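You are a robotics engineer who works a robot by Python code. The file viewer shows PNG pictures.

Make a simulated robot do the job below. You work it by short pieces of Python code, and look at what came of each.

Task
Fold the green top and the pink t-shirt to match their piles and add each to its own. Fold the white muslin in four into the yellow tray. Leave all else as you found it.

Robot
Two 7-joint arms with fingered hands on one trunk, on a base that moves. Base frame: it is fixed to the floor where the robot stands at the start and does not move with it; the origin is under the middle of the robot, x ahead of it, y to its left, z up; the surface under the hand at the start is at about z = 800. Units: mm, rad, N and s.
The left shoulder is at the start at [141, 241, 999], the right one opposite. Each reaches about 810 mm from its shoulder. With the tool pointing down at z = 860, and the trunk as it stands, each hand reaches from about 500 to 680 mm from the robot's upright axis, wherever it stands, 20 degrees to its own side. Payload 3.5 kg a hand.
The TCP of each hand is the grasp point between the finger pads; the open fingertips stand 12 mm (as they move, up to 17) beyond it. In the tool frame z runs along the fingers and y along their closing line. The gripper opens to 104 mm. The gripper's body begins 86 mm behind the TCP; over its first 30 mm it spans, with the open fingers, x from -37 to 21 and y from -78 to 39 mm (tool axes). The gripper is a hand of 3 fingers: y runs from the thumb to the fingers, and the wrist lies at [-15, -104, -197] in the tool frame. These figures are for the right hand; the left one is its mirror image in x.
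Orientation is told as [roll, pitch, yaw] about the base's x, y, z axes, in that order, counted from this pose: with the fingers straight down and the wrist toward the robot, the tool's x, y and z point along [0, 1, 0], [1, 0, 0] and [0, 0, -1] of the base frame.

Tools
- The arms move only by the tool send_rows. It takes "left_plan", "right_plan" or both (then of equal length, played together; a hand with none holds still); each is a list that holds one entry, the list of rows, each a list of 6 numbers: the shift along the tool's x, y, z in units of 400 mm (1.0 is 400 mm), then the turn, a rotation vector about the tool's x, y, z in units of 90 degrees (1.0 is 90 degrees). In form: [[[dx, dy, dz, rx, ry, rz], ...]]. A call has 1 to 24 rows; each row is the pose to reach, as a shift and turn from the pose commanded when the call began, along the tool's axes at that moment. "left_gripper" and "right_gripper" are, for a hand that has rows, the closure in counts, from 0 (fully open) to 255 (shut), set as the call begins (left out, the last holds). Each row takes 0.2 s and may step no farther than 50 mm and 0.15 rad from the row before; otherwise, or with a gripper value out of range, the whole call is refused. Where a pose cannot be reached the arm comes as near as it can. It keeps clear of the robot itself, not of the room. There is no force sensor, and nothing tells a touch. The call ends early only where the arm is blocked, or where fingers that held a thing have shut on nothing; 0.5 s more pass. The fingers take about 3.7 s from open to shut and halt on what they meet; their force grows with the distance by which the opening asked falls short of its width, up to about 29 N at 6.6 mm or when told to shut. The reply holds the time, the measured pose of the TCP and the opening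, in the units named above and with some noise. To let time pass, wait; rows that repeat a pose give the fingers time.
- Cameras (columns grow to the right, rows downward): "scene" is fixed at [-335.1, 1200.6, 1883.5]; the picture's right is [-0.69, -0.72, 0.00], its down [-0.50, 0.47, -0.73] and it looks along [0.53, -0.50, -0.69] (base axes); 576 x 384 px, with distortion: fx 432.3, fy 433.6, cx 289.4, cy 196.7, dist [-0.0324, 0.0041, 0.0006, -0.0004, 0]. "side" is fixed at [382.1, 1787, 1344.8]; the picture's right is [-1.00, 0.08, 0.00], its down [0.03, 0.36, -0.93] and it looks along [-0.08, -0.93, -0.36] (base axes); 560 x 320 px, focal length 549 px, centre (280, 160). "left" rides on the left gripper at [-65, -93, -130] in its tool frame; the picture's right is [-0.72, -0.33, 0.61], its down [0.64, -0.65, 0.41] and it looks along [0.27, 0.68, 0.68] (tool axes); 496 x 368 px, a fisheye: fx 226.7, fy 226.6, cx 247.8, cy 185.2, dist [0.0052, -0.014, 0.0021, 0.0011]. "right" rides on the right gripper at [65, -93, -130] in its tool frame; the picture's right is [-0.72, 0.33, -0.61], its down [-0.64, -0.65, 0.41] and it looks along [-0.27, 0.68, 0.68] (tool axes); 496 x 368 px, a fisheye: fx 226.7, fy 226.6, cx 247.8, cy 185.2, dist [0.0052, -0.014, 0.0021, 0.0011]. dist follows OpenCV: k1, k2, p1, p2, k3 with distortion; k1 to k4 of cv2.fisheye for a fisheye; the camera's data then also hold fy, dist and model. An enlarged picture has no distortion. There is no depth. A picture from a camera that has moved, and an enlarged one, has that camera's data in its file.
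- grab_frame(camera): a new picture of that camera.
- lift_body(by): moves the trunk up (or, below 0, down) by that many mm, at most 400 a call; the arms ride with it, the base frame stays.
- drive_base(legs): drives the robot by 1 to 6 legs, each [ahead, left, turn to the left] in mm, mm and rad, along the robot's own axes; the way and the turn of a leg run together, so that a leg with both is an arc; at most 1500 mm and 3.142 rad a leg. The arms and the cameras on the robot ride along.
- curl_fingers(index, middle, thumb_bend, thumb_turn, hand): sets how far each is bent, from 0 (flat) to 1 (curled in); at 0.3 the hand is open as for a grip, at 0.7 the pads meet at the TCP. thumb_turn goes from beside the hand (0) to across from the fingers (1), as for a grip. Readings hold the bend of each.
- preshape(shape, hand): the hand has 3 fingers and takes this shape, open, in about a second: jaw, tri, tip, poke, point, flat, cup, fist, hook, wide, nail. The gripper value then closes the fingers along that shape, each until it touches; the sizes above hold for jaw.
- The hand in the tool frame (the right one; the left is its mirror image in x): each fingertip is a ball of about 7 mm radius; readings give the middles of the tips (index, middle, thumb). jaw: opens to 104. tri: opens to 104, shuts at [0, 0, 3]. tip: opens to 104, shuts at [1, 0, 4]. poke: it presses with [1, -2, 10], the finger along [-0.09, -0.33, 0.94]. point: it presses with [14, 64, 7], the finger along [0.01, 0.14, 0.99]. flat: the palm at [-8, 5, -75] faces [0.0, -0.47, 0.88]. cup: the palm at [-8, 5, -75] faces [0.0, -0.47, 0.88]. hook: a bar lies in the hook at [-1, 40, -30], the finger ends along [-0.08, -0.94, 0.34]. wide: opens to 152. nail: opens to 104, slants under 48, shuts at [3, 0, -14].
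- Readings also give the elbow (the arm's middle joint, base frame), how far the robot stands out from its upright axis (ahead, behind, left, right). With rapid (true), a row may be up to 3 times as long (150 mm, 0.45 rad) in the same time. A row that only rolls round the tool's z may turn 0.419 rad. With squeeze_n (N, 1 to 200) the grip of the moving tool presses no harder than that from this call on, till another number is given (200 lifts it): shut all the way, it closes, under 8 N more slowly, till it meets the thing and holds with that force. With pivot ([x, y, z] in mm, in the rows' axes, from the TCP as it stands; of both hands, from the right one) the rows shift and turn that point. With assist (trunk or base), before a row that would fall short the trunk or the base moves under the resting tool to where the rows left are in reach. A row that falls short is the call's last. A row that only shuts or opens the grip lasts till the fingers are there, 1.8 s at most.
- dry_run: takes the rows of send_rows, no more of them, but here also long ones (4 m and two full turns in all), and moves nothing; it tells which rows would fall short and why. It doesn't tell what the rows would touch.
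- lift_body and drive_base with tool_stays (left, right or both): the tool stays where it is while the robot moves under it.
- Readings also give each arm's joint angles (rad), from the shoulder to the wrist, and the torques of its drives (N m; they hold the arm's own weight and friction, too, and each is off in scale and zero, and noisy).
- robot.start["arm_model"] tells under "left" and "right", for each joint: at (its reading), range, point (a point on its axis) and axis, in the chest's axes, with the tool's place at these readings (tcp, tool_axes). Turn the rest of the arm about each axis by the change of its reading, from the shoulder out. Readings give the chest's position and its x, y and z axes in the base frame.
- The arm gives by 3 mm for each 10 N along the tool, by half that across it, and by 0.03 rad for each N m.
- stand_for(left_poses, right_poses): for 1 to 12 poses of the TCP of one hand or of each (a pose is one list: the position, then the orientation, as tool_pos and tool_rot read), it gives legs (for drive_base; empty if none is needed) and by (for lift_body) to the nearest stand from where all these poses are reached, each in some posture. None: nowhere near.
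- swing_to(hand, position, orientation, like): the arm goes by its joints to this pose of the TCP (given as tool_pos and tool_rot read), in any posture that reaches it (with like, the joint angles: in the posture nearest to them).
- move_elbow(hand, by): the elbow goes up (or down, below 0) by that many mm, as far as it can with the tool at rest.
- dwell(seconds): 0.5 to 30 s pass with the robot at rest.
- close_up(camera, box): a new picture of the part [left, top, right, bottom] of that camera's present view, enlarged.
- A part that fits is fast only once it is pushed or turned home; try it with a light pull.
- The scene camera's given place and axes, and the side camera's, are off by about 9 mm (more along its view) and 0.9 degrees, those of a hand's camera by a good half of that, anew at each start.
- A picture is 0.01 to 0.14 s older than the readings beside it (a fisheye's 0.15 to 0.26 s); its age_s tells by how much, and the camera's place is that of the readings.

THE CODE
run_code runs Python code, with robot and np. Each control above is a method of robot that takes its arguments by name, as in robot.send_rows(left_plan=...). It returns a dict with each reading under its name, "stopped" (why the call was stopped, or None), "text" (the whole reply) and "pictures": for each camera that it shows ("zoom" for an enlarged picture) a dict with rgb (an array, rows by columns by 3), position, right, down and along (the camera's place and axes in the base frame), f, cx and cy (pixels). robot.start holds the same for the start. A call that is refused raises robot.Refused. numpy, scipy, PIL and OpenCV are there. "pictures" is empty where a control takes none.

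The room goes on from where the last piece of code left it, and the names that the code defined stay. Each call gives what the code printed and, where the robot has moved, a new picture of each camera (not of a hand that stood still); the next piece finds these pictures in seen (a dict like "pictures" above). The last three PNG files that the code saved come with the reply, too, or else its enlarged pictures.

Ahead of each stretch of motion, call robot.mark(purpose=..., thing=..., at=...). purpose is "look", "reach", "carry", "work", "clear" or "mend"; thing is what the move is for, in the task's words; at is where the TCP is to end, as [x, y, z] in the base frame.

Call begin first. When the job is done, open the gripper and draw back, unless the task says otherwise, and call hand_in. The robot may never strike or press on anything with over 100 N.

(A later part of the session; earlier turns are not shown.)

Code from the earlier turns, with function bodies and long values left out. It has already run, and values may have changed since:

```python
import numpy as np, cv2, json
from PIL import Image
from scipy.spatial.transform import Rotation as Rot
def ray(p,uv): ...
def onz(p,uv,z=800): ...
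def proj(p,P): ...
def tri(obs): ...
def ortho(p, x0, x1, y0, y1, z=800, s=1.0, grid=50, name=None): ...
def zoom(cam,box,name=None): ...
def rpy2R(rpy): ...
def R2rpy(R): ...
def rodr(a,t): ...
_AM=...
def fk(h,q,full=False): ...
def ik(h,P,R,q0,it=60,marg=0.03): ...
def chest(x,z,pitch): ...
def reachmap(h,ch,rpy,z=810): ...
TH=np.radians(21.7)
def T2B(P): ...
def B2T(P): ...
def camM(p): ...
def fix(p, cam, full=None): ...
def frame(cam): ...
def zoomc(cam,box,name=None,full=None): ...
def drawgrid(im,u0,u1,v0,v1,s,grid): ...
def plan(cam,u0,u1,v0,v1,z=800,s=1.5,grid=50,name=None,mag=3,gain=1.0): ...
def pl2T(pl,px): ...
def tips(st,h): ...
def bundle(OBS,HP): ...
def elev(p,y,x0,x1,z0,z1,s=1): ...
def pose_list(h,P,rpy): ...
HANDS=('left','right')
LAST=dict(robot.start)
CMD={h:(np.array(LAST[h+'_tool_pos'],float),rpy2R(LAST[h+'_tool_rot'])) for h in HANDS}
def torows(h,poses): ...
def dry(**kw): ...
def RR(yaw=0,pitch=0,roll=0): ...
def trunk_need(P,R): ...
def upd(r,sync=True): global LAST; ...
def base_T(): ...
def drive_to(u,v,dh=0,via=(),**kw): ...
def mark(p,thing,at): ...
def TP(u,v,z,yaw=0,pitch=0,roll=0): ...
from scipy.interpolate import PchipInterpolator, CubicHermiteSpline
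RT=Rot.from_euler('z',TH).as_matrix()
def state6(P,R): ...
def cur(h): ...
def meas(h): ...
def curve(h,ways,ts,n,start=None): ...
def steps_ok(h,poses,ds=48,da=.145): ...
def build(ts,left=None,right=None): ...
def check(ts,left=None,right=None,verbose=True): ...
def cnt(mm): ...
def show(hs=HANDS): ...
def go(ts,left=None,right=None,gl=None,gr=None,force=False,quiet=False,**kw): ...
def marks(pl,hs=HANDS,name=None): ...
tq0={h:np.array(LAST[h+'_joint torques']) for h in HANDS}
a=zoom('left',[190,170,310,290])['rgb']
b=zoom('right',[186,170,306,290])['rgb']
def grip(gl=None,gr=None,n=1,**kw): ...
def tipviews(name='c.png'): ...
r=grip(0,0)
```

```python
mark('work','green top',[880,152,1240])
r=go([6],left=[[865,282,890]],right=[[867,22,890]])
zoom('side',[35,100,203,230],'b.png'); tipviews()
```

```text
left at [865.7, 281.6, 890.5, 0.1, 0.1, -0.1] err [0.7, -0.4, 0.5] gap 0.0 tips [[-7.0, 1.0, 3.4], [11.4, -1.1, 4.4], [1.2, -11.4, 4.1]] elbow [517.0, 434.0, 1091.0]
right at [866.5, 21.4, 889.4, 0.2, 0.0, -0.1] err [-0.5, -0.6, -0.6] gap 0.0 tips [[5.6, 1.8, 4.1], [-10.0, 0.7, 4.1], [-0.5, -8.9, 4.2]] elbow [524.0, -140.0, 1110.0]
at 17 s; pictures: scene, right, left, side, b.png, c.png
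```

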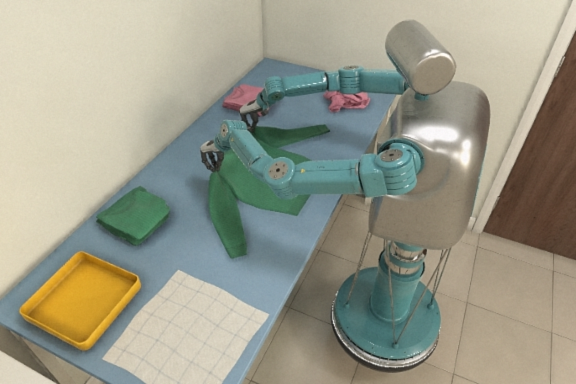

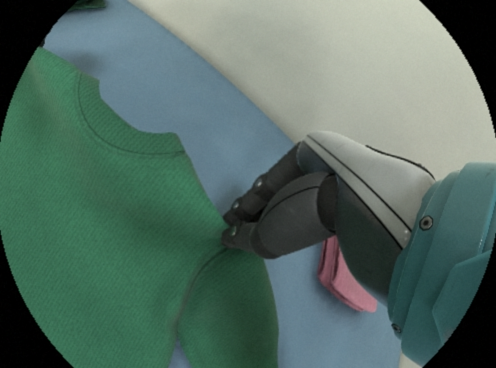

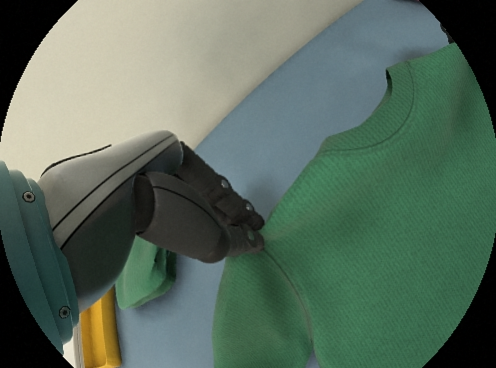

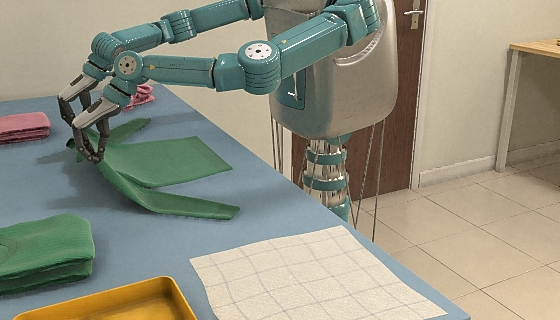

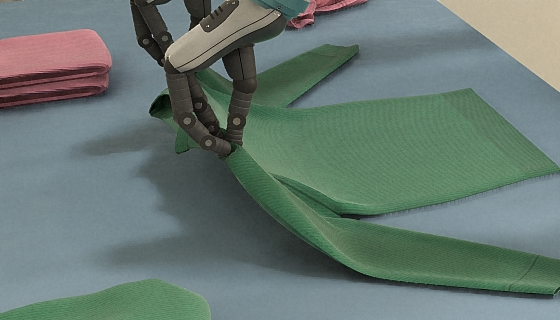

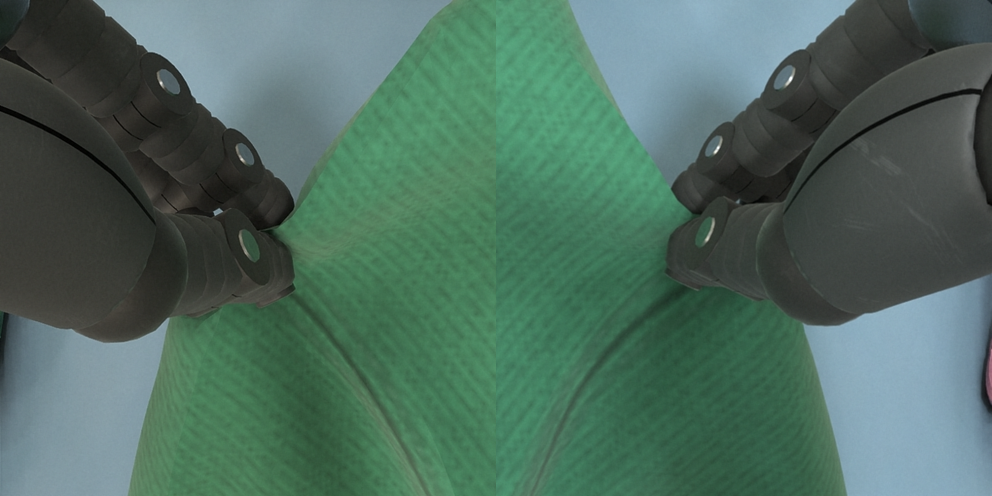

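```python
r=go([7,16],left=[[855,284,1060,0,-10,0],[895,286,1225,0,-28,0]],right=[[855,20,1060,0,-10,0],[895,18,1225,0,-28,0]])
zoom('scene',[150,10,350,210],'b.png'); zoom('side',[0,0,280,220],'c.png')
```

```text
left at [895.0, 285.1, 1225.4, 0.1, -28.0, 0.0] err [0.0, -0.9, 0.4] gap 0.0 tips [[-7.0, 1.0, 3.4], [11.4, -1.1, 4.4], [0.7, -10.2, 3.7]] elbow [525.0, 459.0, 1215.0]
right at [894.8, 17.7, 1224.3, 0.2, -27.8, 0.0] err [-0.2, -0.3, -0.7] gap 0.0 tips [[6.2, 0.6, 3.7], [-10.0, 0.7, 4.1], [-0.5, -8.9, 4.2]] elbow [522.0, -172.0, 1237.0]
at 21 s; pictures: scene, right, left, side, b.png, c.png
```

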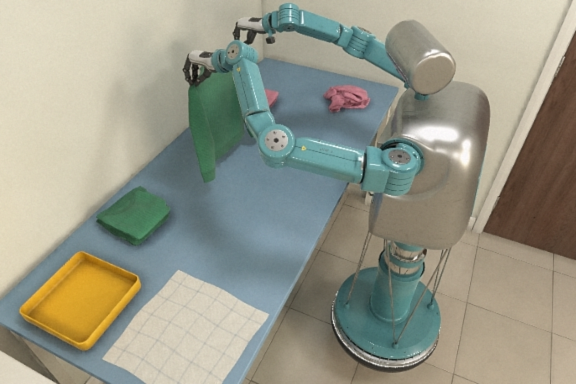

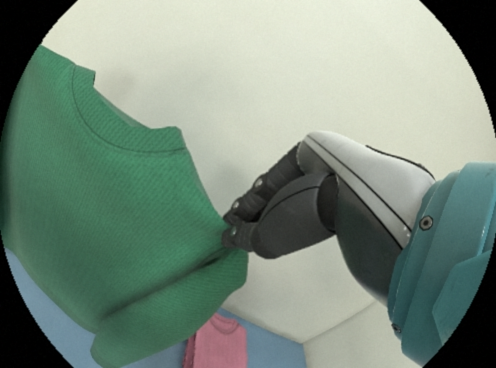

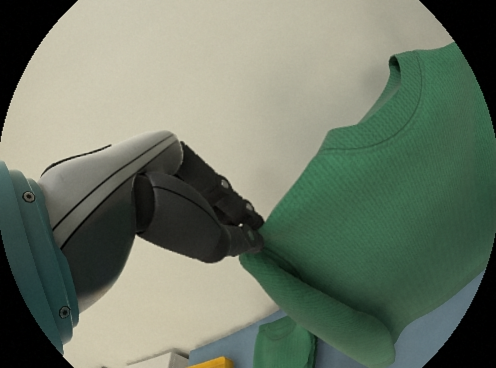

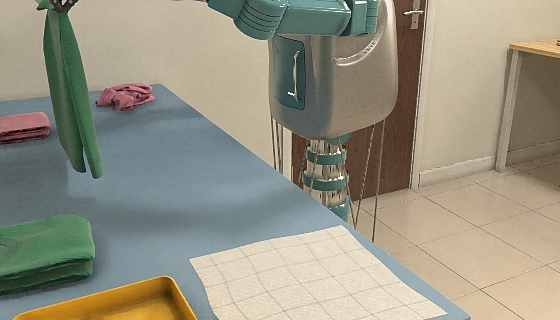

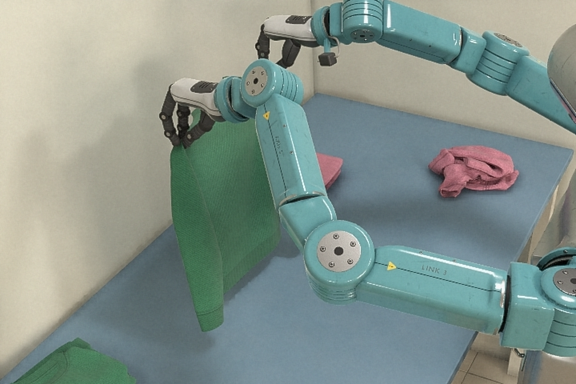

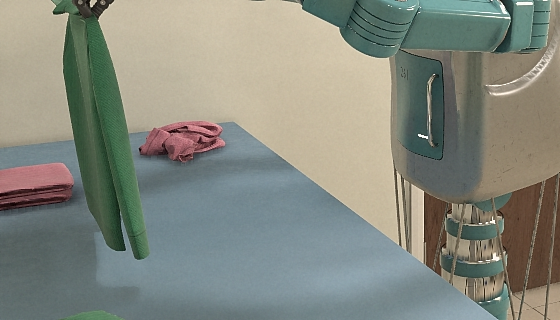

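```python
def front(cam,u,v0,v1,z0,z1,s=1.2,grid=50):
    p=fix(frame(cam),cam); H=int((z1-z0)*s); W=int((v1-v0)*s)
    Z,V=np.meshgrid(z1-(np.arange(H)+.5)/s,v1-(np.arange(W)+.5)/s,indexing='ij')
    uv=proj(p,T2B(np.stack([np.full(Z.size,float(u)),V.ravel(),Z.ravel()],1))).astype(np.float32)
    im=cv2.remap(p['rgb'],uv[:,0].reshape(H,W),uv[:,1].reshape(H,W),cv2.INTER_CUBIC)
    return drawgrid(im,z0,z1,v0,v1,s,grid)
Image.fromarray(np.hstack([front('left',885,-100,400,760,1280),front('right',885,-100,400,760,1280)])).save('a.png')
za=zoomc('scene',[170,130,266,194],'b.png'); zb=zoomc('side',[45,130,150,200],'c.png')
```

```text
at 23 s; pictures: a.png, b.png, c.png
```

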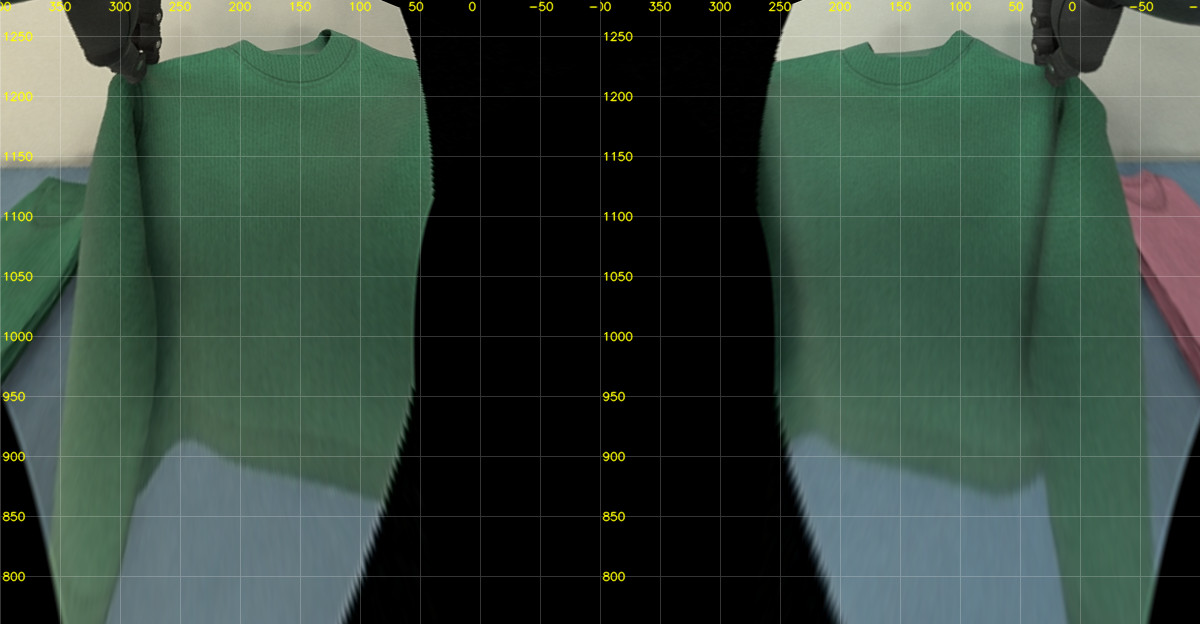

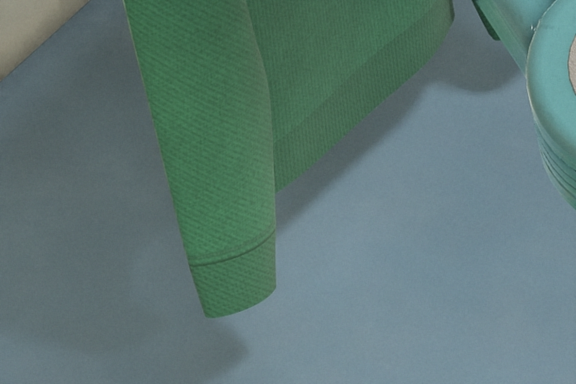

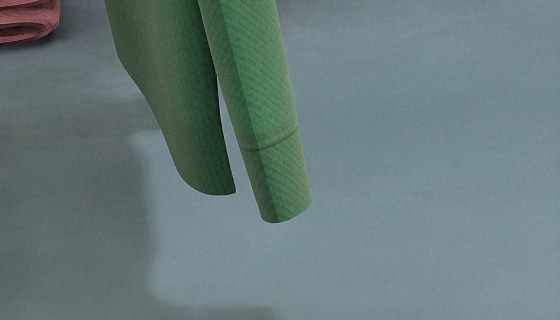

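```python
mark('work','green top',[505,152,816])
W=[(897,1200,-28),(850,1150,-24),(690,1005,-10),(555,865,0),(505,818,0)]
ts=[3,7,16,24,29]
L=[[u,286,z,0,p,0] for u,z,p in W]; R_=[[u,18,z,0,p,0] for u,z,p in W]
if check(ts,L,R_):
    r=go(ts,L,R_)
    plan('side',420,1000,-200,500,z=805,s=1.2,name='a.png'); plan('scene',420,1000,-200,500,z=805,s=1.2,name='b.png')
```

```text
rows 29 OK
left at [504.9, 285.8, 819.0, 0.2, -0.3, 0.1] err [-0.1, -0.2, 1.0] gap 0.0 tips [[-7.0, 1.0, 3.4], [11.7, 0.8, 4.2], [0.7, -10.2, 3.7]] elbow [385.0, 580.0, 1009.0]
right at [505.3, 18.1, 819.0, 0.0, -0.2, -0.0] err [0.3, 0.1, 1.0] gap 0.0 tips [[6.4, 2.1, 3.5], [-10.0, 0.7, 4.1], [-0.5, -8.9, 4.2]] elbow [426.0, -275.0, 1034.0]
at 31 s; pictures: scene, right, left, side, a.png, b.png
```

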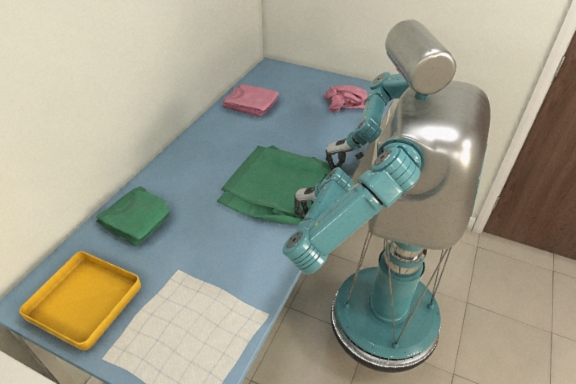

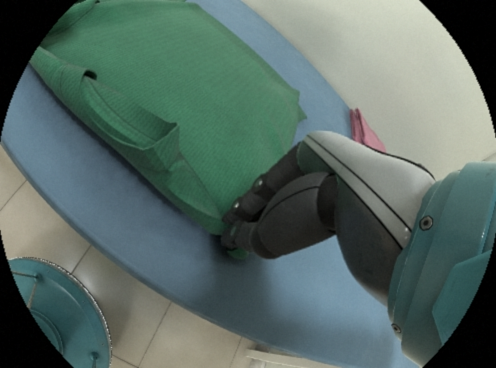

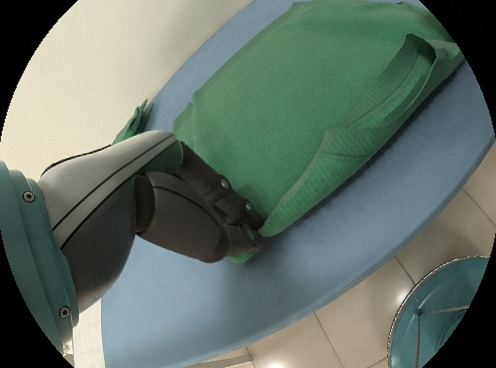

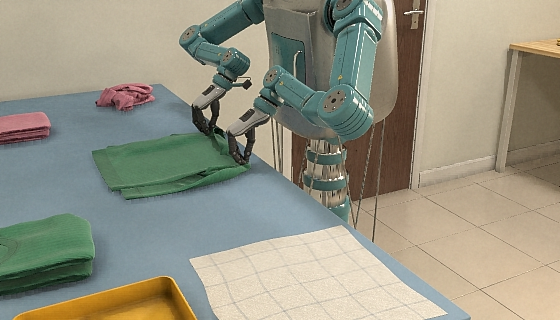

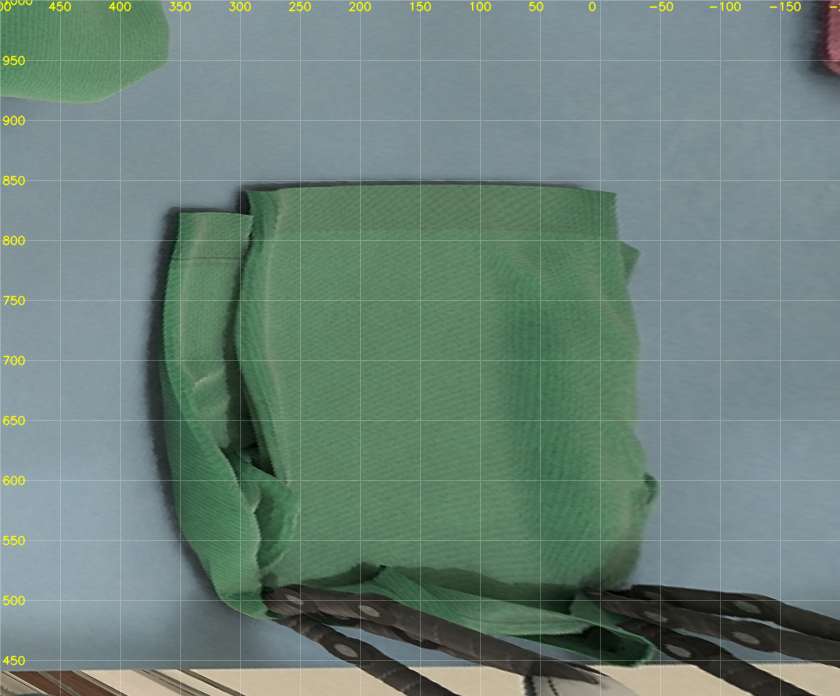

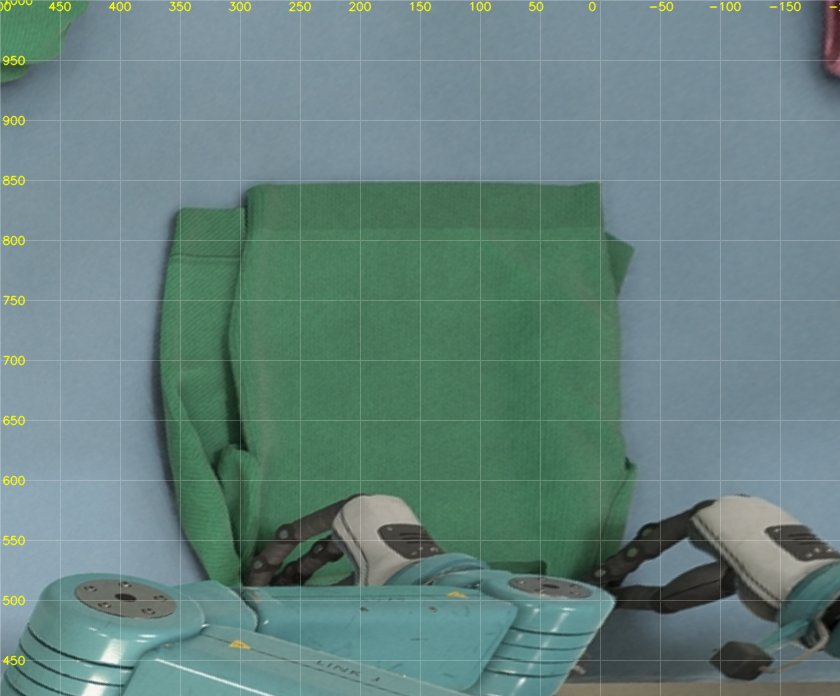

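```python
zoom('side',[160,95,280,185],'a.png')
a=zoom('left',[180,0,496,316])['rgb']; b=zoom('right',[0,0,316,316])['rgb']; Image.fromarray(np.hstack([a,b])).save('b.png')
for p in (-20,-35,-50):
    for yw in (0,30):
        print(p,yw,end=' '); check([6],[[505,286,822,-yw,p,0]],[[505,18,822,yw,p,0]])
```

```text
-20 0 rows 6 OK
-20 30 rows 7 OK
-35 0 rows 7 OK
-35 30 rows 9 OK
-50 0 rows 9 OK
-50 30 rows 11 OK
at 31 s; pictures: scene, side, a.png, b.png
```

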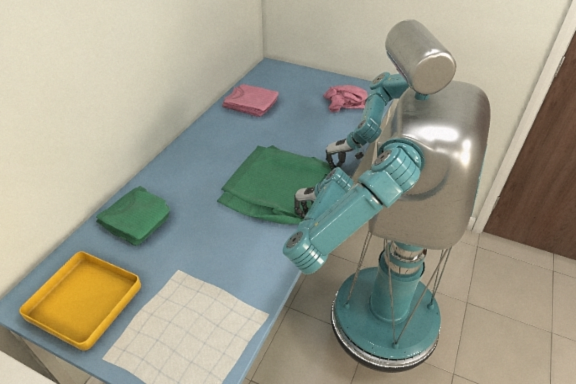

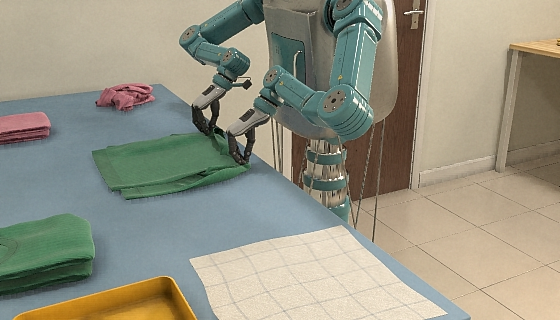

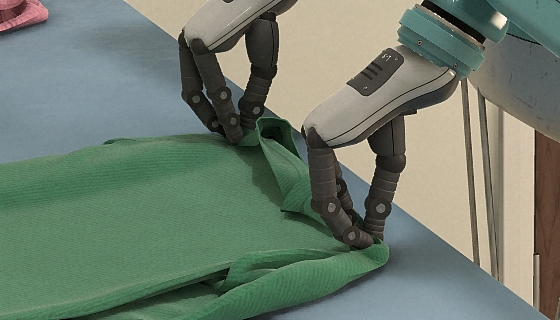

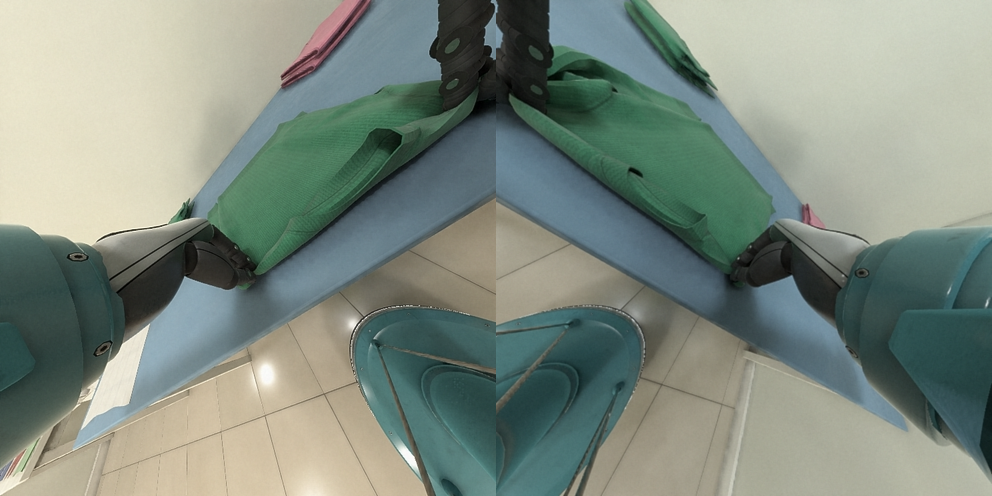

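```python
mark('work','green top',[484,152,822])
r=go([8],[[484,286,822,-25,-28,0]],[[484,18,822,25,-28,0]])
zoom('side',[160,95,280,185],'a.png')
```

```text
left at [483.9, 285.7, 822.5, -25.2, -27.9, 0.2] err [-0.1, -0.3, 0.5] gap 0.0 tips [[-7.0, 1.0, 3.4], [11.7, 0.8, 4.2], [0.7, -10.2, 3.7]] elbow [310.0, 641.0, 1042.0]
right at [483.1, 18.3, 822.2, 24.9, -28.1, 0.1] err [-0.9, 0.3, 0.2] gap 0.0 tips [[7.1, 0.6, 4.6], [-11.7, 0.2, 3.9], [-0.9, -9.2, 4.3]] elbow [363.0, -333.0, 1045.0]
at 33 s; pictures: scene, right, left, side, a.png
```

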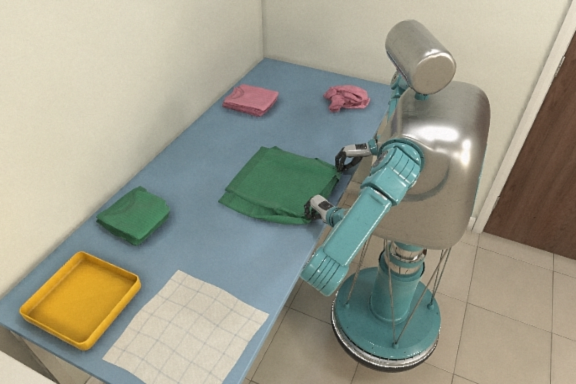

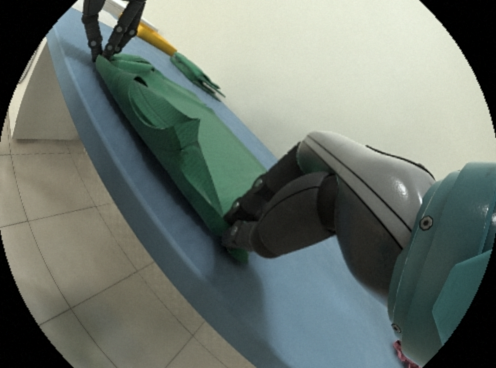

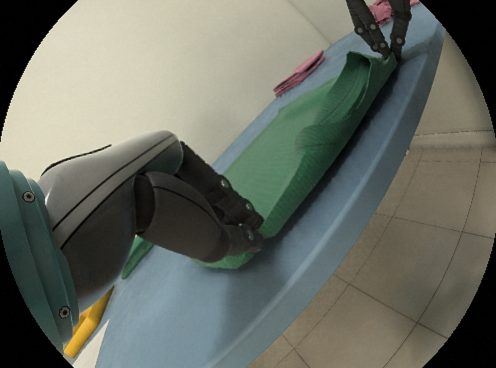

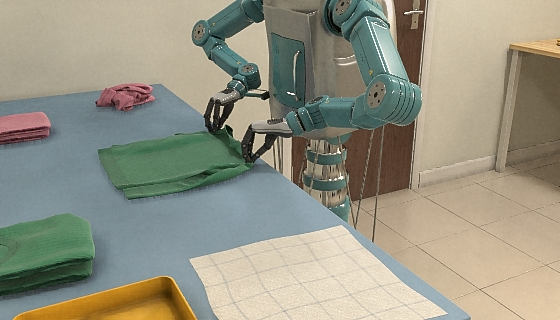

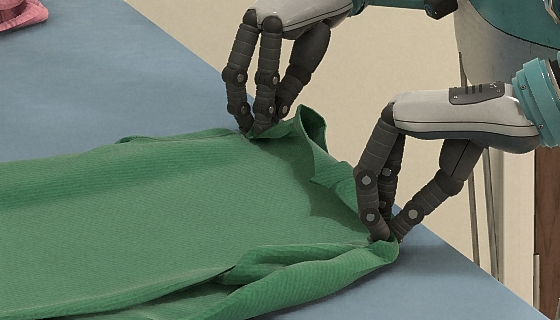

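```python
mark('clear','green top',[540,152,980])
r=go([4,8,15],[[484,286,826],[490,290,870],[545,330,985,-25,0,0]],[[484,18,826],[490,14,870],[545,-26,985,25,0,0]],gl=36,gr=36)
zoom('side',[80,95,280,215],'a.png')
a=plan('left',400,920,-120,420,z=805,s=1.3,mag=2)['im']; b=plan('right',400,920,-120,420,z=805,s=1.3,mag=2)['im']; Image.fromarray(np.hstack([a,b])).save('b.png')
```

```text
rows 15 ['left hand would fall short: row 7, 8, 9, 10, 11, 12, 13, 14, 15 (row 7: joint 4 at its end (1 is at the shoulder); short by 14.0 mm and 0.0 rad; the last pose is in reach with the trunk moved by 50.0 mm; with assist the robot looks for a place from which the rows are in reach)', 'right hand would fall short: row 7, 8, 9, 10, 11, 12, 13, 14, 15 (row 7: joint 4 at its end (1 is at the shoulder); short by 14.0 mm and 0.0 rad; the last pose is in reach with the trunk moved by 50.0 mm; with assist the robot looks for a place from which the rows are in reach)']
Traceback (most recent call last):
  File "code25", line 3, in <module>
    r=go([4,8,15],[[484,286,826],[490,290,870],[545,330,985,-25,0,0]],[[484,18,826],[490,14,870],[545,-26,985,25,0,0]],gl=36,gr=36)
  File "code16", line 40, in go
    check(ts,left,right); raise RuntimeError('out of reach, not moved')
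                          ^^^^^^^^^^^^^^^^^^^^^^^^^^^^^^^^^^^^^^^^^^^^^
RuntimeError: out of reach, not moved
at 34 s; pictures: scene, side
```

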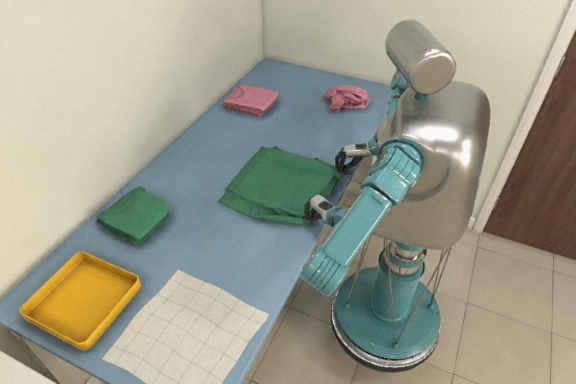

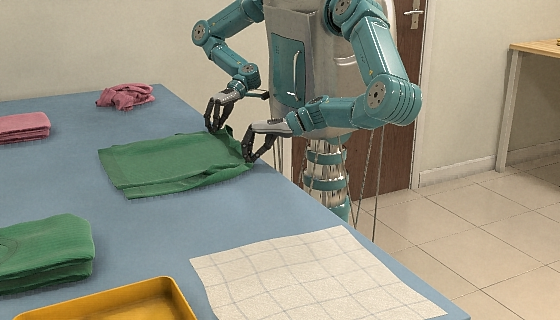

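```python
mark('clear','green top',[640,152,950])
r=go([4,8,15],[[484,286,826],[505,290,865,-25,-20,0],[640,340,950,-25,0,0]],[[484,18,826],[505,14,865,25,-20,0],[640,-36,950,25,0,0]],gl=36,gr=36)
zoom('side',[80,95,280,215],'a.png')
a=plan('left',400,920,-120,420,z=805,s=1.3,mag=2)['im']; b=plan('right',400,920,-120,420,z=805,s=1.3,mag=2)['im']; Image.fromarray(np.hstack([a,b])).save('b.png')
```

```text
rows 15 ['left hand would fall short: row 6, 7, 8, 9, 10, 11, 12, 13, 14, 15 (row 6: joint 4 at its end (1 is at the shoulder); short by 3.0 mm and 0.017 rad; another posture of the arm reaches the last pose; with assist the robot looks for a place from which the rows are in reach)', 'right hand would fall short: row 7, 8, 9, 10, 11, 12, 13, 14, 15 (row 7: joint 4 at its end (1 is at the shoulder); short by 16.0 mm and 0.052 rad; another posture of the arm reaches the last pose; with assist the robot looks for a place from which the rows are in reach)']
Traceback (most recent call last):
  File "code26", line 3, in <module>
    r=go([4,8,15],[[484,286,826],[505,290,865,-25,-20,0],[640,340,950,-25,0,0]],[[484,18,826],[505,14,865,25,-20,0],[640,-36,950,25,0,0]],gl=36,gr=36)
  File "code16", line 40, in go
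    check(ts,left,right); raise RuntimeError('out of reach, not moved')
                          ^^^^^^^^^^^^^^^^^^^^^^^^^^^^^^^^^^^^^^^^^^^^^
RuntimeError: out of reach, not moved
at 34 s; pictures: scene, side
```

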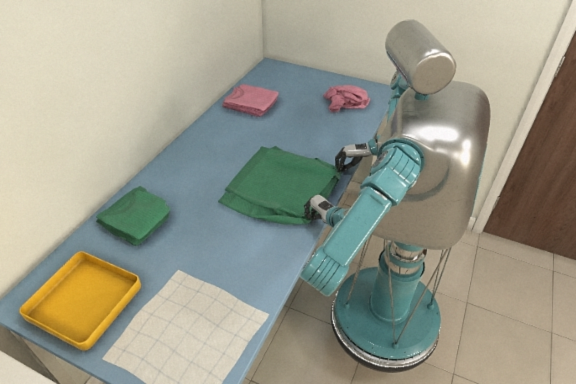

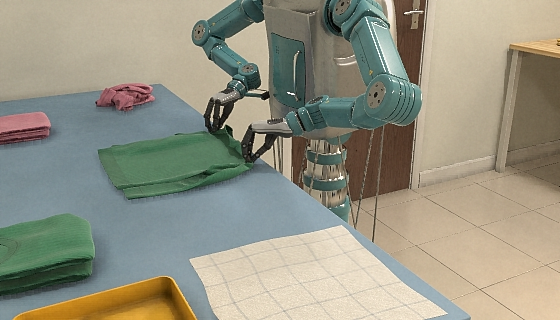

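```python
def chest_now():
    return np.array(LAST['chest position'],float), np.array(LAST['chest axes'],float).T
def ikT(h,s6,q0=None,ch=None):
    c,C=ch or chest_now(); P,R=TP(*s6)
    return ik(h,C.T@(P-c),C.T@R,LAST[h+'_joint angles'] if q0 is None else q0,marg=0.0)
print(LAST['left_joint angles'],LAST['right_joint angles'])
def mir(W,c): return [[w[0],2*c-w[1],w[2]]+([-w[3]]+list(w[4:5])+[-a for a in w[5:6]] if len(w)>3 else []) for w in W]
for L in ([[484,286,826],[495,320,862,-40,-25,0],[640,400,950,-40,0,0]],[[484,286,826],[510,330,862,-45,-25,0],[640,400,950,-45,0,0]],[[484,286,826],[520,340,855,-50,-25,0],[660,400,950,-45,0,0]]):
    print([np.round(ikT('left',(list(w)+[-25,-28,0])[:6])[0][3],2) for w in L])
    ok=check([4,9,17],L,mir(L,152))
    if ok: break
if ok:
    mark('clear','green top',[640,152,950])
    r=go([4,9,17],L,mir(L,152),gl=36,gr=36)
    zoom('side',[80,95,280,215],'a.png')
    a=plan('left',400,920,-120,420,z=805,s=1.3,mag=2)['im']; b=plan('right',400,920,-120,420,z=805,s=1.3,mag=2)['im']; Image.fromarray(np.hstack([a,b])).save('b.png')
```

```text
[0.675, 1.1, -1.756, 2.445, -0.826, -1.068, 1.618] [0.969, 0.979, -2.091, 2.442, -0.812, -1.25, 1.721]
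[np.float64(2.46), np.float64(2.5), np.float64(2.05)]
rows 17 ['right hand would fall short: row 10 (row 10: joint 4 at its end (1 is at the shoulder); short by 9.0 mm and 0.017 rad; another posture of the arm reaches the last pose; with assist the robot looks for a place from which the rows are in reach)']
[np.float64(2.46), np.float64(2.42), np.float64(2.01)]
rows 17 OK
left at [640.0, 399.3, 950.9, -45.2, 0.0, -0.1] err [-0.0, -0.7, 0.9] gap 37.7 tips [[-6.0, 25.1, 3.2], [11.3, 25.6, 3.6], [-0.1, -25.8, 3.3]] elbow [364.0, 658.0, 1200.0]
right at [639.5, -96.6, 950.1, 45.2, -0.1, 0.0] err [-0.5, -0.6, 0.1] gap 35.0 tips [[5.5, 24.9, 3.4], [-10.7, 24.9, 4.4], [0.2, -27.0, 3.7]] elbow [375.0, -362.0, 1219.0]
at 42 s; pictures: scene, right, left, side, a.png, b.png
```

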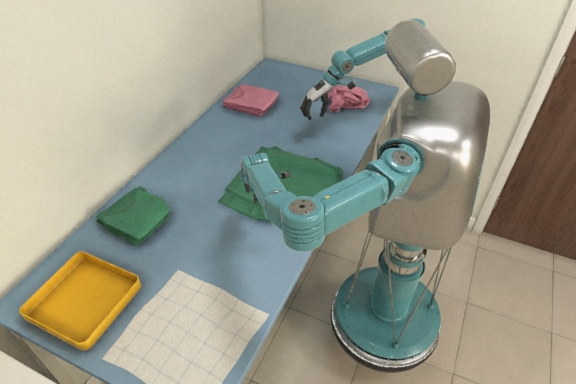

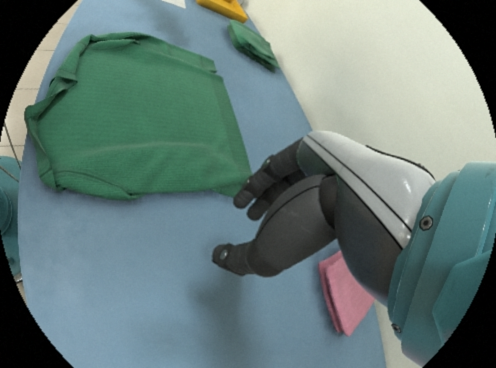

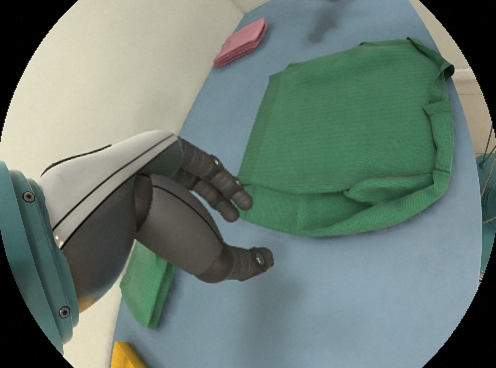

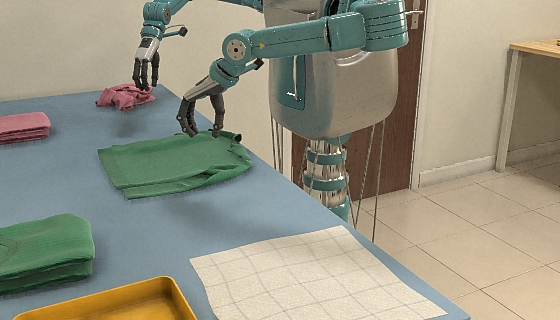

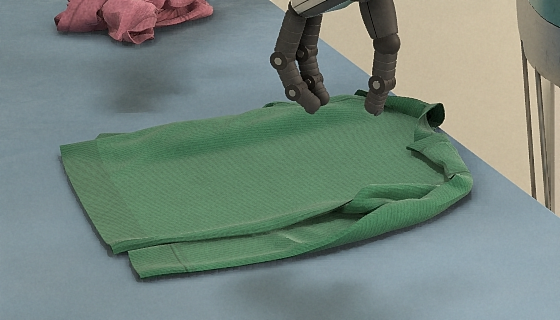

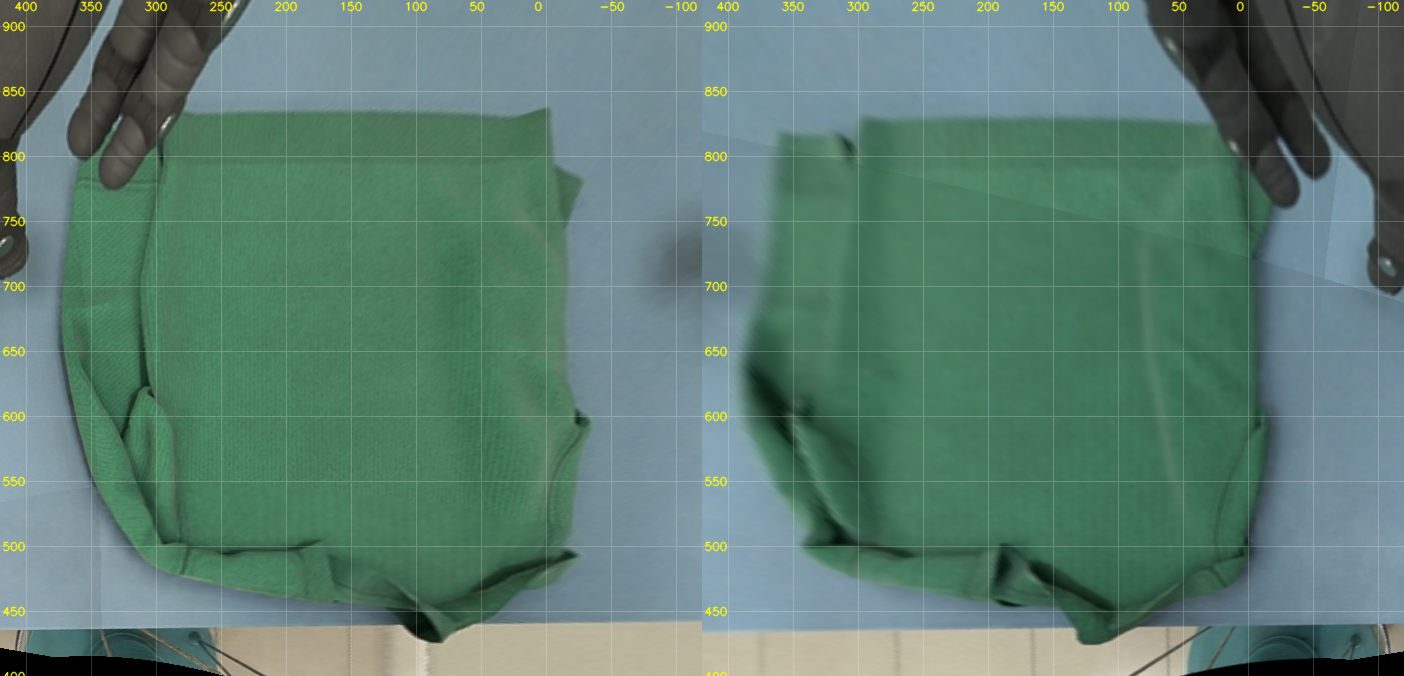

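```python
a=zoom('left',[330,20,490,180])['rgb']; b=zoom('left',[320,110,470,260])['rgb']; Image.fromarray(np.hstack([a,b])).save('a.png')
a=zoom('right',[10,20,150,160])['rgb']; b=zoom('right',[10,90,150,230])['rgb']; c=zoom('right',[120,110,260,250])['rgb']; Image.fromarray(np.hstack([a,b,c])).save('b.png')
zoom('side',[175,120,275,190],'c.png')
```

```text
at 42 s; pictures: a.png, b.png, c.png
```

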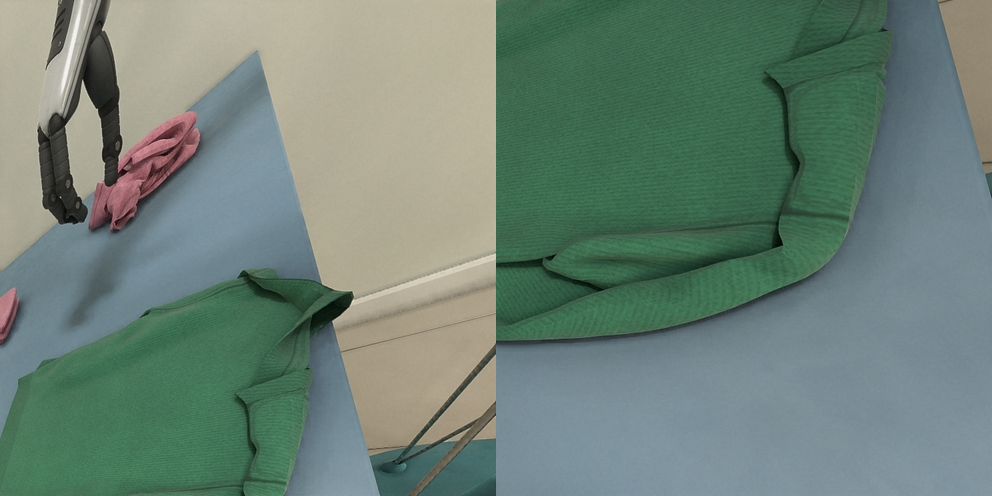

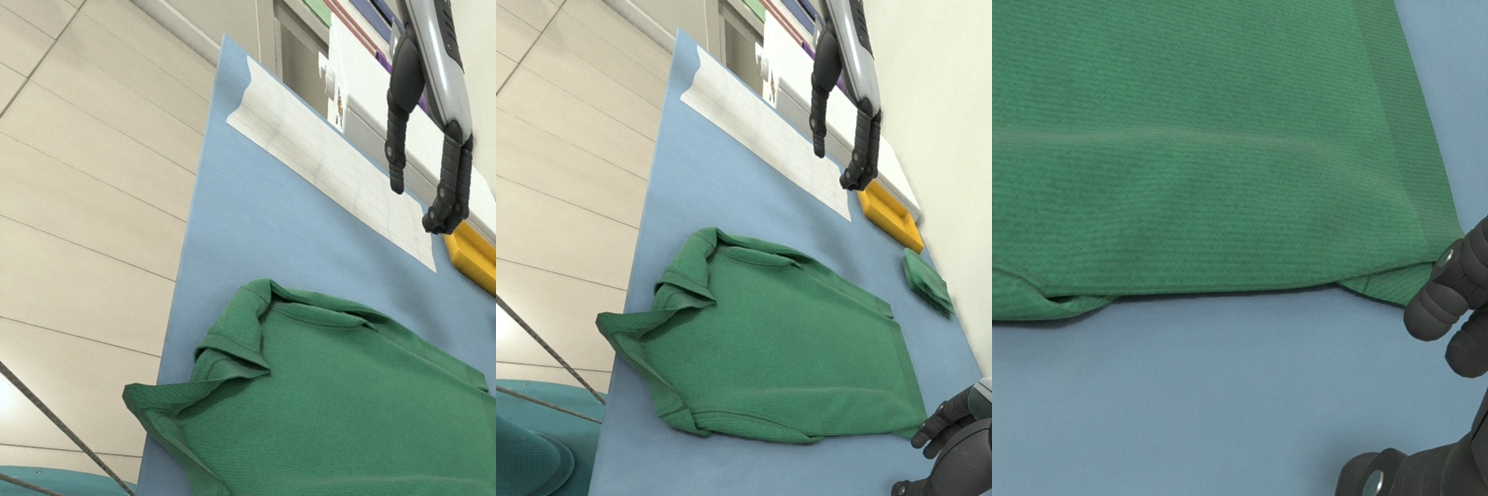

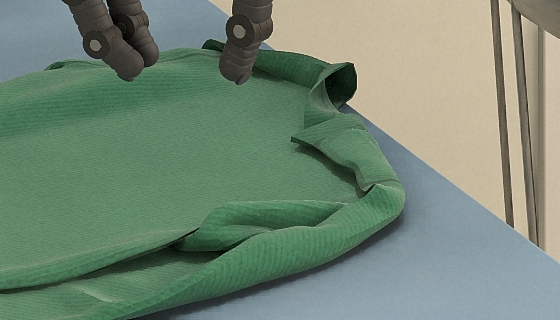

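```python
DRIFT=dict(R=np.eye(3),t=T2B([0,5.5,0]))
_fix0=fix
def fix(p,cam,full=None):
    q=_fix0(p,cam,full)
    if cam in('scene','side'):
        for k in('right','down','along'): q[k]=DRIFT['R']@q[k]
        q['position']=DRIFT['R']@q['position']+DRIFT['t']
    return q
zl=zoomc('left',[320,110,470,260]); zr=zoomc('right',[10,20,150,160]); zs=zoomc('side',[175,120,275,190])
def triT(obs):
    X,e=tri(obs); print(np.round(B2T(X),1),[list(map(float,a)) for a in e]); return B2T(X)
triT([(zl,(270,73)),(zr,(270,371)),(zs,(292,139))])
triT([(zl,(284,217)),(zr,(272,288)),(zs,(358,184))])
zl2=zoomc('left',[330,20,490,180])
triT([(zl2,(353,294)),(zr,(124,388)),(zs,(356,64))])
triT([(zl,(48,262)),(zs,(200,229))])
```

```text
[503.4 180.1 810.3] [[1.6, -0.1], [1.0, 0.6], [0.3, -0.8]]
[504.4 290.7 824.1] [[-4.0, 4.8], [1.8, 4.1], [4.0, -7.6]]
[430.8 107.3 823.9] [[2.1, -1.3], [-0.2, -0.3], [-1.2, 0.7]]
[613.  316.9 823.4] [[2.6, 1.9], [-3.4, -1.9]]
at 42 s; pictures: 240_zoom.png, 242_zoom.png, 244_zoom.png
```

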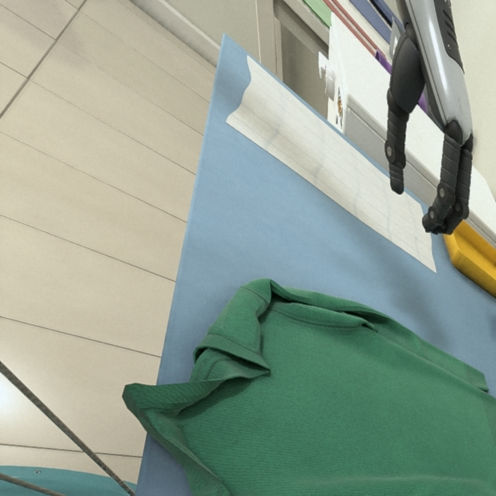

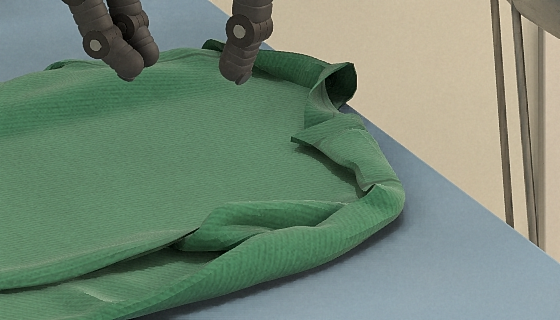

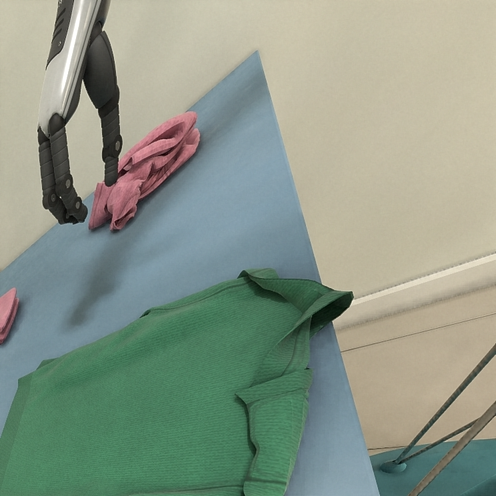

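```python
mark('work','green top',[430,222,818])
L=[[545,240,860,-80,0,0],[530,222,819,-85,0,0],[470,222,818],[425,222,818]]
R_=[[680,150,860,45,0,0],[682,165,814],[682,165,814],[682,165,814]]
ts=[9,14,20,25]
if check(ts,L,R_):
    r=go(ts,L,R_,gl=44,gr=44)
    zoom('side',[150,110,280,200],'a.png')
```

```text
rows 25 OK
left at [425.0, 221.7, 818.8, -84.9, 0.2, 0.0] err [-0.0, -0.3, 0.8] gap 43.7 tips [[-6.2, 29.4, 3.7], [10.7, 28.4, 4.1], [-0.5, -30.6, 2.3]] elbow [437.0, 593.0, 1102.0]
right at [681.8, 164.2, 814.3, 45.2, -0.2, -0.0] err [-0.2, -0.8, 0.3] gap 43.2 tips [[5.8, 29.4, 4.0], [-10.9, 29.3, 4.5], [0.0, -29.4, 3.3]] elbow [527.0, -154.0, 1136.0]
at 48 s; pictures: scene, right, left, side, a.png
```

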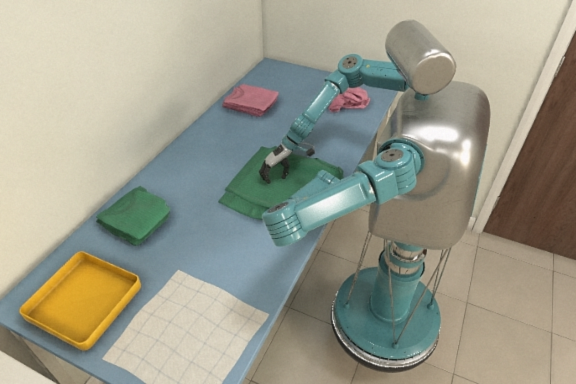

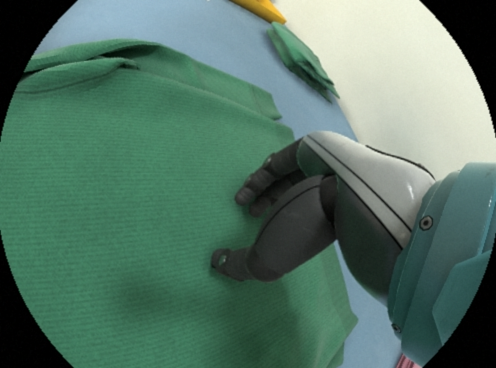

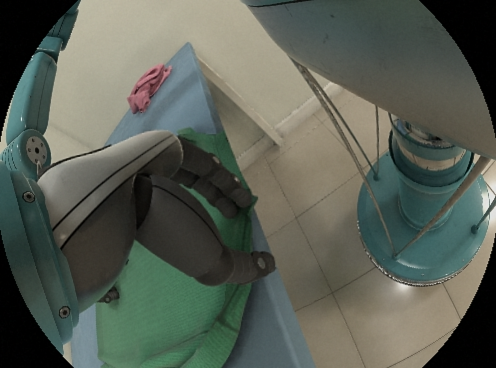

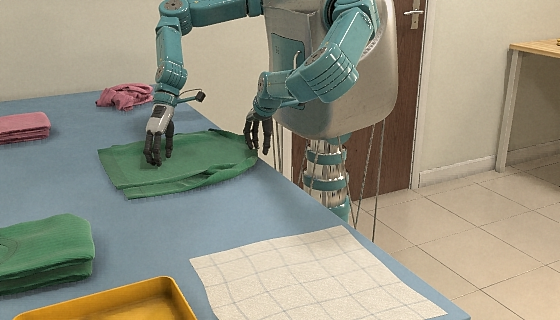

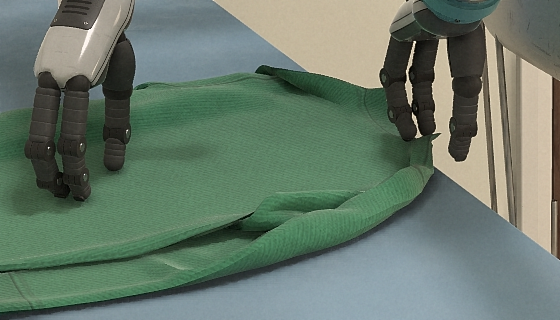

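```python
def chest_at(u,v,dh,zc=None):
    if zc is None: zc=LAST['chest position'][2]
    pit=float(np.interp(zc,[906,1006,1187,1315],[.458,.346,.1435,0])); Rz=Rot.from_euler('z',TH+np.radians(dh)).as_matrix()
    return T2B([u,v,0])+Rz@np.array([360*np.sin(pit),0,zc]), Rz@Rot.from_euler('y',pit).as_matrix()
def sim(h,ways,ch,q0=None,n=4):
    q=np.array(LAST[h+'_joint angles'] if q0 is None else q0); out=[]; prev=None
    for w in ways:
        w=np.array(w,float); ok=True
        for s in ([w] if prev is None else [prev+(w-prev)*(i+1)/n for i in range(n)]):
            q,o=ikT(h,s,q,ch); ok&=o
        prev=w; rg=_AM[h]['rng']; m=np.minimum(q-rg[:,0],rg[:,1]-q)
        out.append('%s(j4 %.2f m%d %.2f)'%('ok' if ok else 'NO',q[3],m.argmin()+1,m.min()))
    return out
for st in [(162,144,0),(200,144,0),(220,144,0),(200,144,15)]:
    ch=chest_at(*st); print(st)
    print(' L',sim('left',[[505,-15,815,-90,0,0],[505,50,870,-90,-20,0],[505,100,835,-90,-40,0]],ch))
    print(' R',sim('right',[[778,-10,815,80,0,0],[778,50,870,80,25,0],[778,100,835,80,50,0]],ch))
```

```text
(162, 144, 0)
 L ['ok(j4 1.60 m2 0.41)', 'ok(j4 1.96 m4 0.55)', 'ok(j4 1.84 m3 0.31)']
 R ['ok(j4 0.66 m4 0.62)', 'ok(j4 0.40 m2 0.35)', 'NO(j4 0.39 m2 0.12)']
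(200, 144, 0)
 L ['ok(j4 1.72 m2 0.41)', 'ok(j4 2.09 m4 0.43)', 'ok(j4 1.96 m4 0.55)']
 R ['ok(j4 1.04 m5 0.69)', 'ok(j4 0.94 m2 0.57)', 'NO(j4 0.33 m2 0.10)']
(220, 144, 0)
 L ['ok(j4 1.78 m2 0.41)', 'ok(j4 2.15 m4 0.37)', 'ok(j4 2.02 m4 0.50)']
 R ['ok(j4 1.19 m5 0.71)', 'ok(j4 1.10 m3 0.53)', 'NO(j4 0.42 m2 0.09)']
(200, 144, 15)
 L ['ok(j4 1.47 m2 0.13)', 'ok(j4 1.85 m2 0.55)', 'ok(j4 1.73 m5 0.78)']
 R ['ok(j4 1.42 m5 0.65)', 'ok(j4 1.40 m3 0.40)', 'ok(j4 0.81 m3 0.31)']
at 48 s; pictures: none, as the robot has not moved
```

```python
for st in [(215,147,0),(230,147,0)]:
    ch=chest_at(*st); print(st)
    for yw,p in((70,40),(80,40),(70,45),(90,40)):
        print(' R',yw,p,sim('right',[[778,-10,815,yw,0,0],[778,45,865,yw,p/2,0],[778,95,835,yw,p,0]],ch))
print(np.round(meas('left')),LAST['left_joint angles'])
```

```text
(215, 147, 0)
 R 70 40 ['ok(j4 1.28 m3 0.70)', 'ok(j4 1.17 m3 0.50)', 'NO(j4 0.20 m2 0.08)']
 R 80 40 ['ok(j4 1.15 m5 0.71)', 'ok(j4 1.13 m3 0.57)', 'ok(j4 0.43 m2 0.17)']
 R 70 45 ['ok(j4 1.28 m3 0.70)', 'ok(j4 1.13 m3 0.49)', 'NO(j4 0.12 m2 0.03)']
 R 90 40 ['ok(j4 1.01 m5 0.67)', 'ok(j4 1.08 m3 0.63)', 'ok(j4 0.57 m2 0.21)']
(230, 147, 0)
 R 70 40 ['ok(j4 1.37 m3 0.65)', 'ok(j4 1.27 m3 0.46)', 'ok(j4 0.62 m2 0.23)']
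 R 80 40 ['ok(j4 1.25 m5 0.72)', 'ok(j4 1.23 m3 0.54)', 'ok(j4 0.69 m2 0.25)']
 R 70 45 ['ok(j4 1.37 m3 0.65)', 'ok(j4 1.24 m3 0.45)', 'NO(j4 0.20 m2 0.04)']
 R 90 40 ['ok(j4 1.13 m5 0.68)', 'ok(j4 1.19 m3 0.60)', 'ok(j4 0.76 m2 0.28)']
[425. 222. 819. -85.   0.   0.] [1.386, 0.843, -1.979, 2.396, 0.737, -0.696, 0.307]
at 48 s; pictures: none, as the robot has not moved
```

```python
mark('reach','green top',[505,-15,815])
L=[[418,215,850],[442,-15,885,-90,0,0]]; R_=[[685,155,845],[715,-12,885,85,0,0]]
r=go([4,14],L,R_,gl=46,gr=50)
r=drive_to(225,147,0); show()
a=plan('left',380,880,-120,380,z=808,s=1.4,mag=2,grid=25)['im']; b=plan('right',380,880,-120,380,z=808,s=1.4,mag=2,grid=25)['im']; Image.fromarray(np.hstack([a,b])).save('b.png')
zoom('side',[85,100,280,212],'a.png')
```

```text
rows 14 ["left hand would fall short: row 9, 10, 11, 12, 13, 14 (row 9: the arm would meet the robot's body; short by 33.0 mm and 0.017 rad; another posture of the arm reaches the last pose; with assist the robot looks for a place from which the rows are in reach)"]
Traceback (most recent call last):
  File "code33", line 4, in <module>
    r=go([4,14],L,R_,gl=46,gr=50)
  File "code16", line 40, in go
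    check(ts,left,right); raise RuntimeError('out of reach, not moved')
                          ^^^^^^^^^^^^^^^^^^^^^^^^^^^^^^^^^^^^^^^^^^^^^
RuntimeError: out of reach, not moved
at 48 s; pictures: scene, side
```

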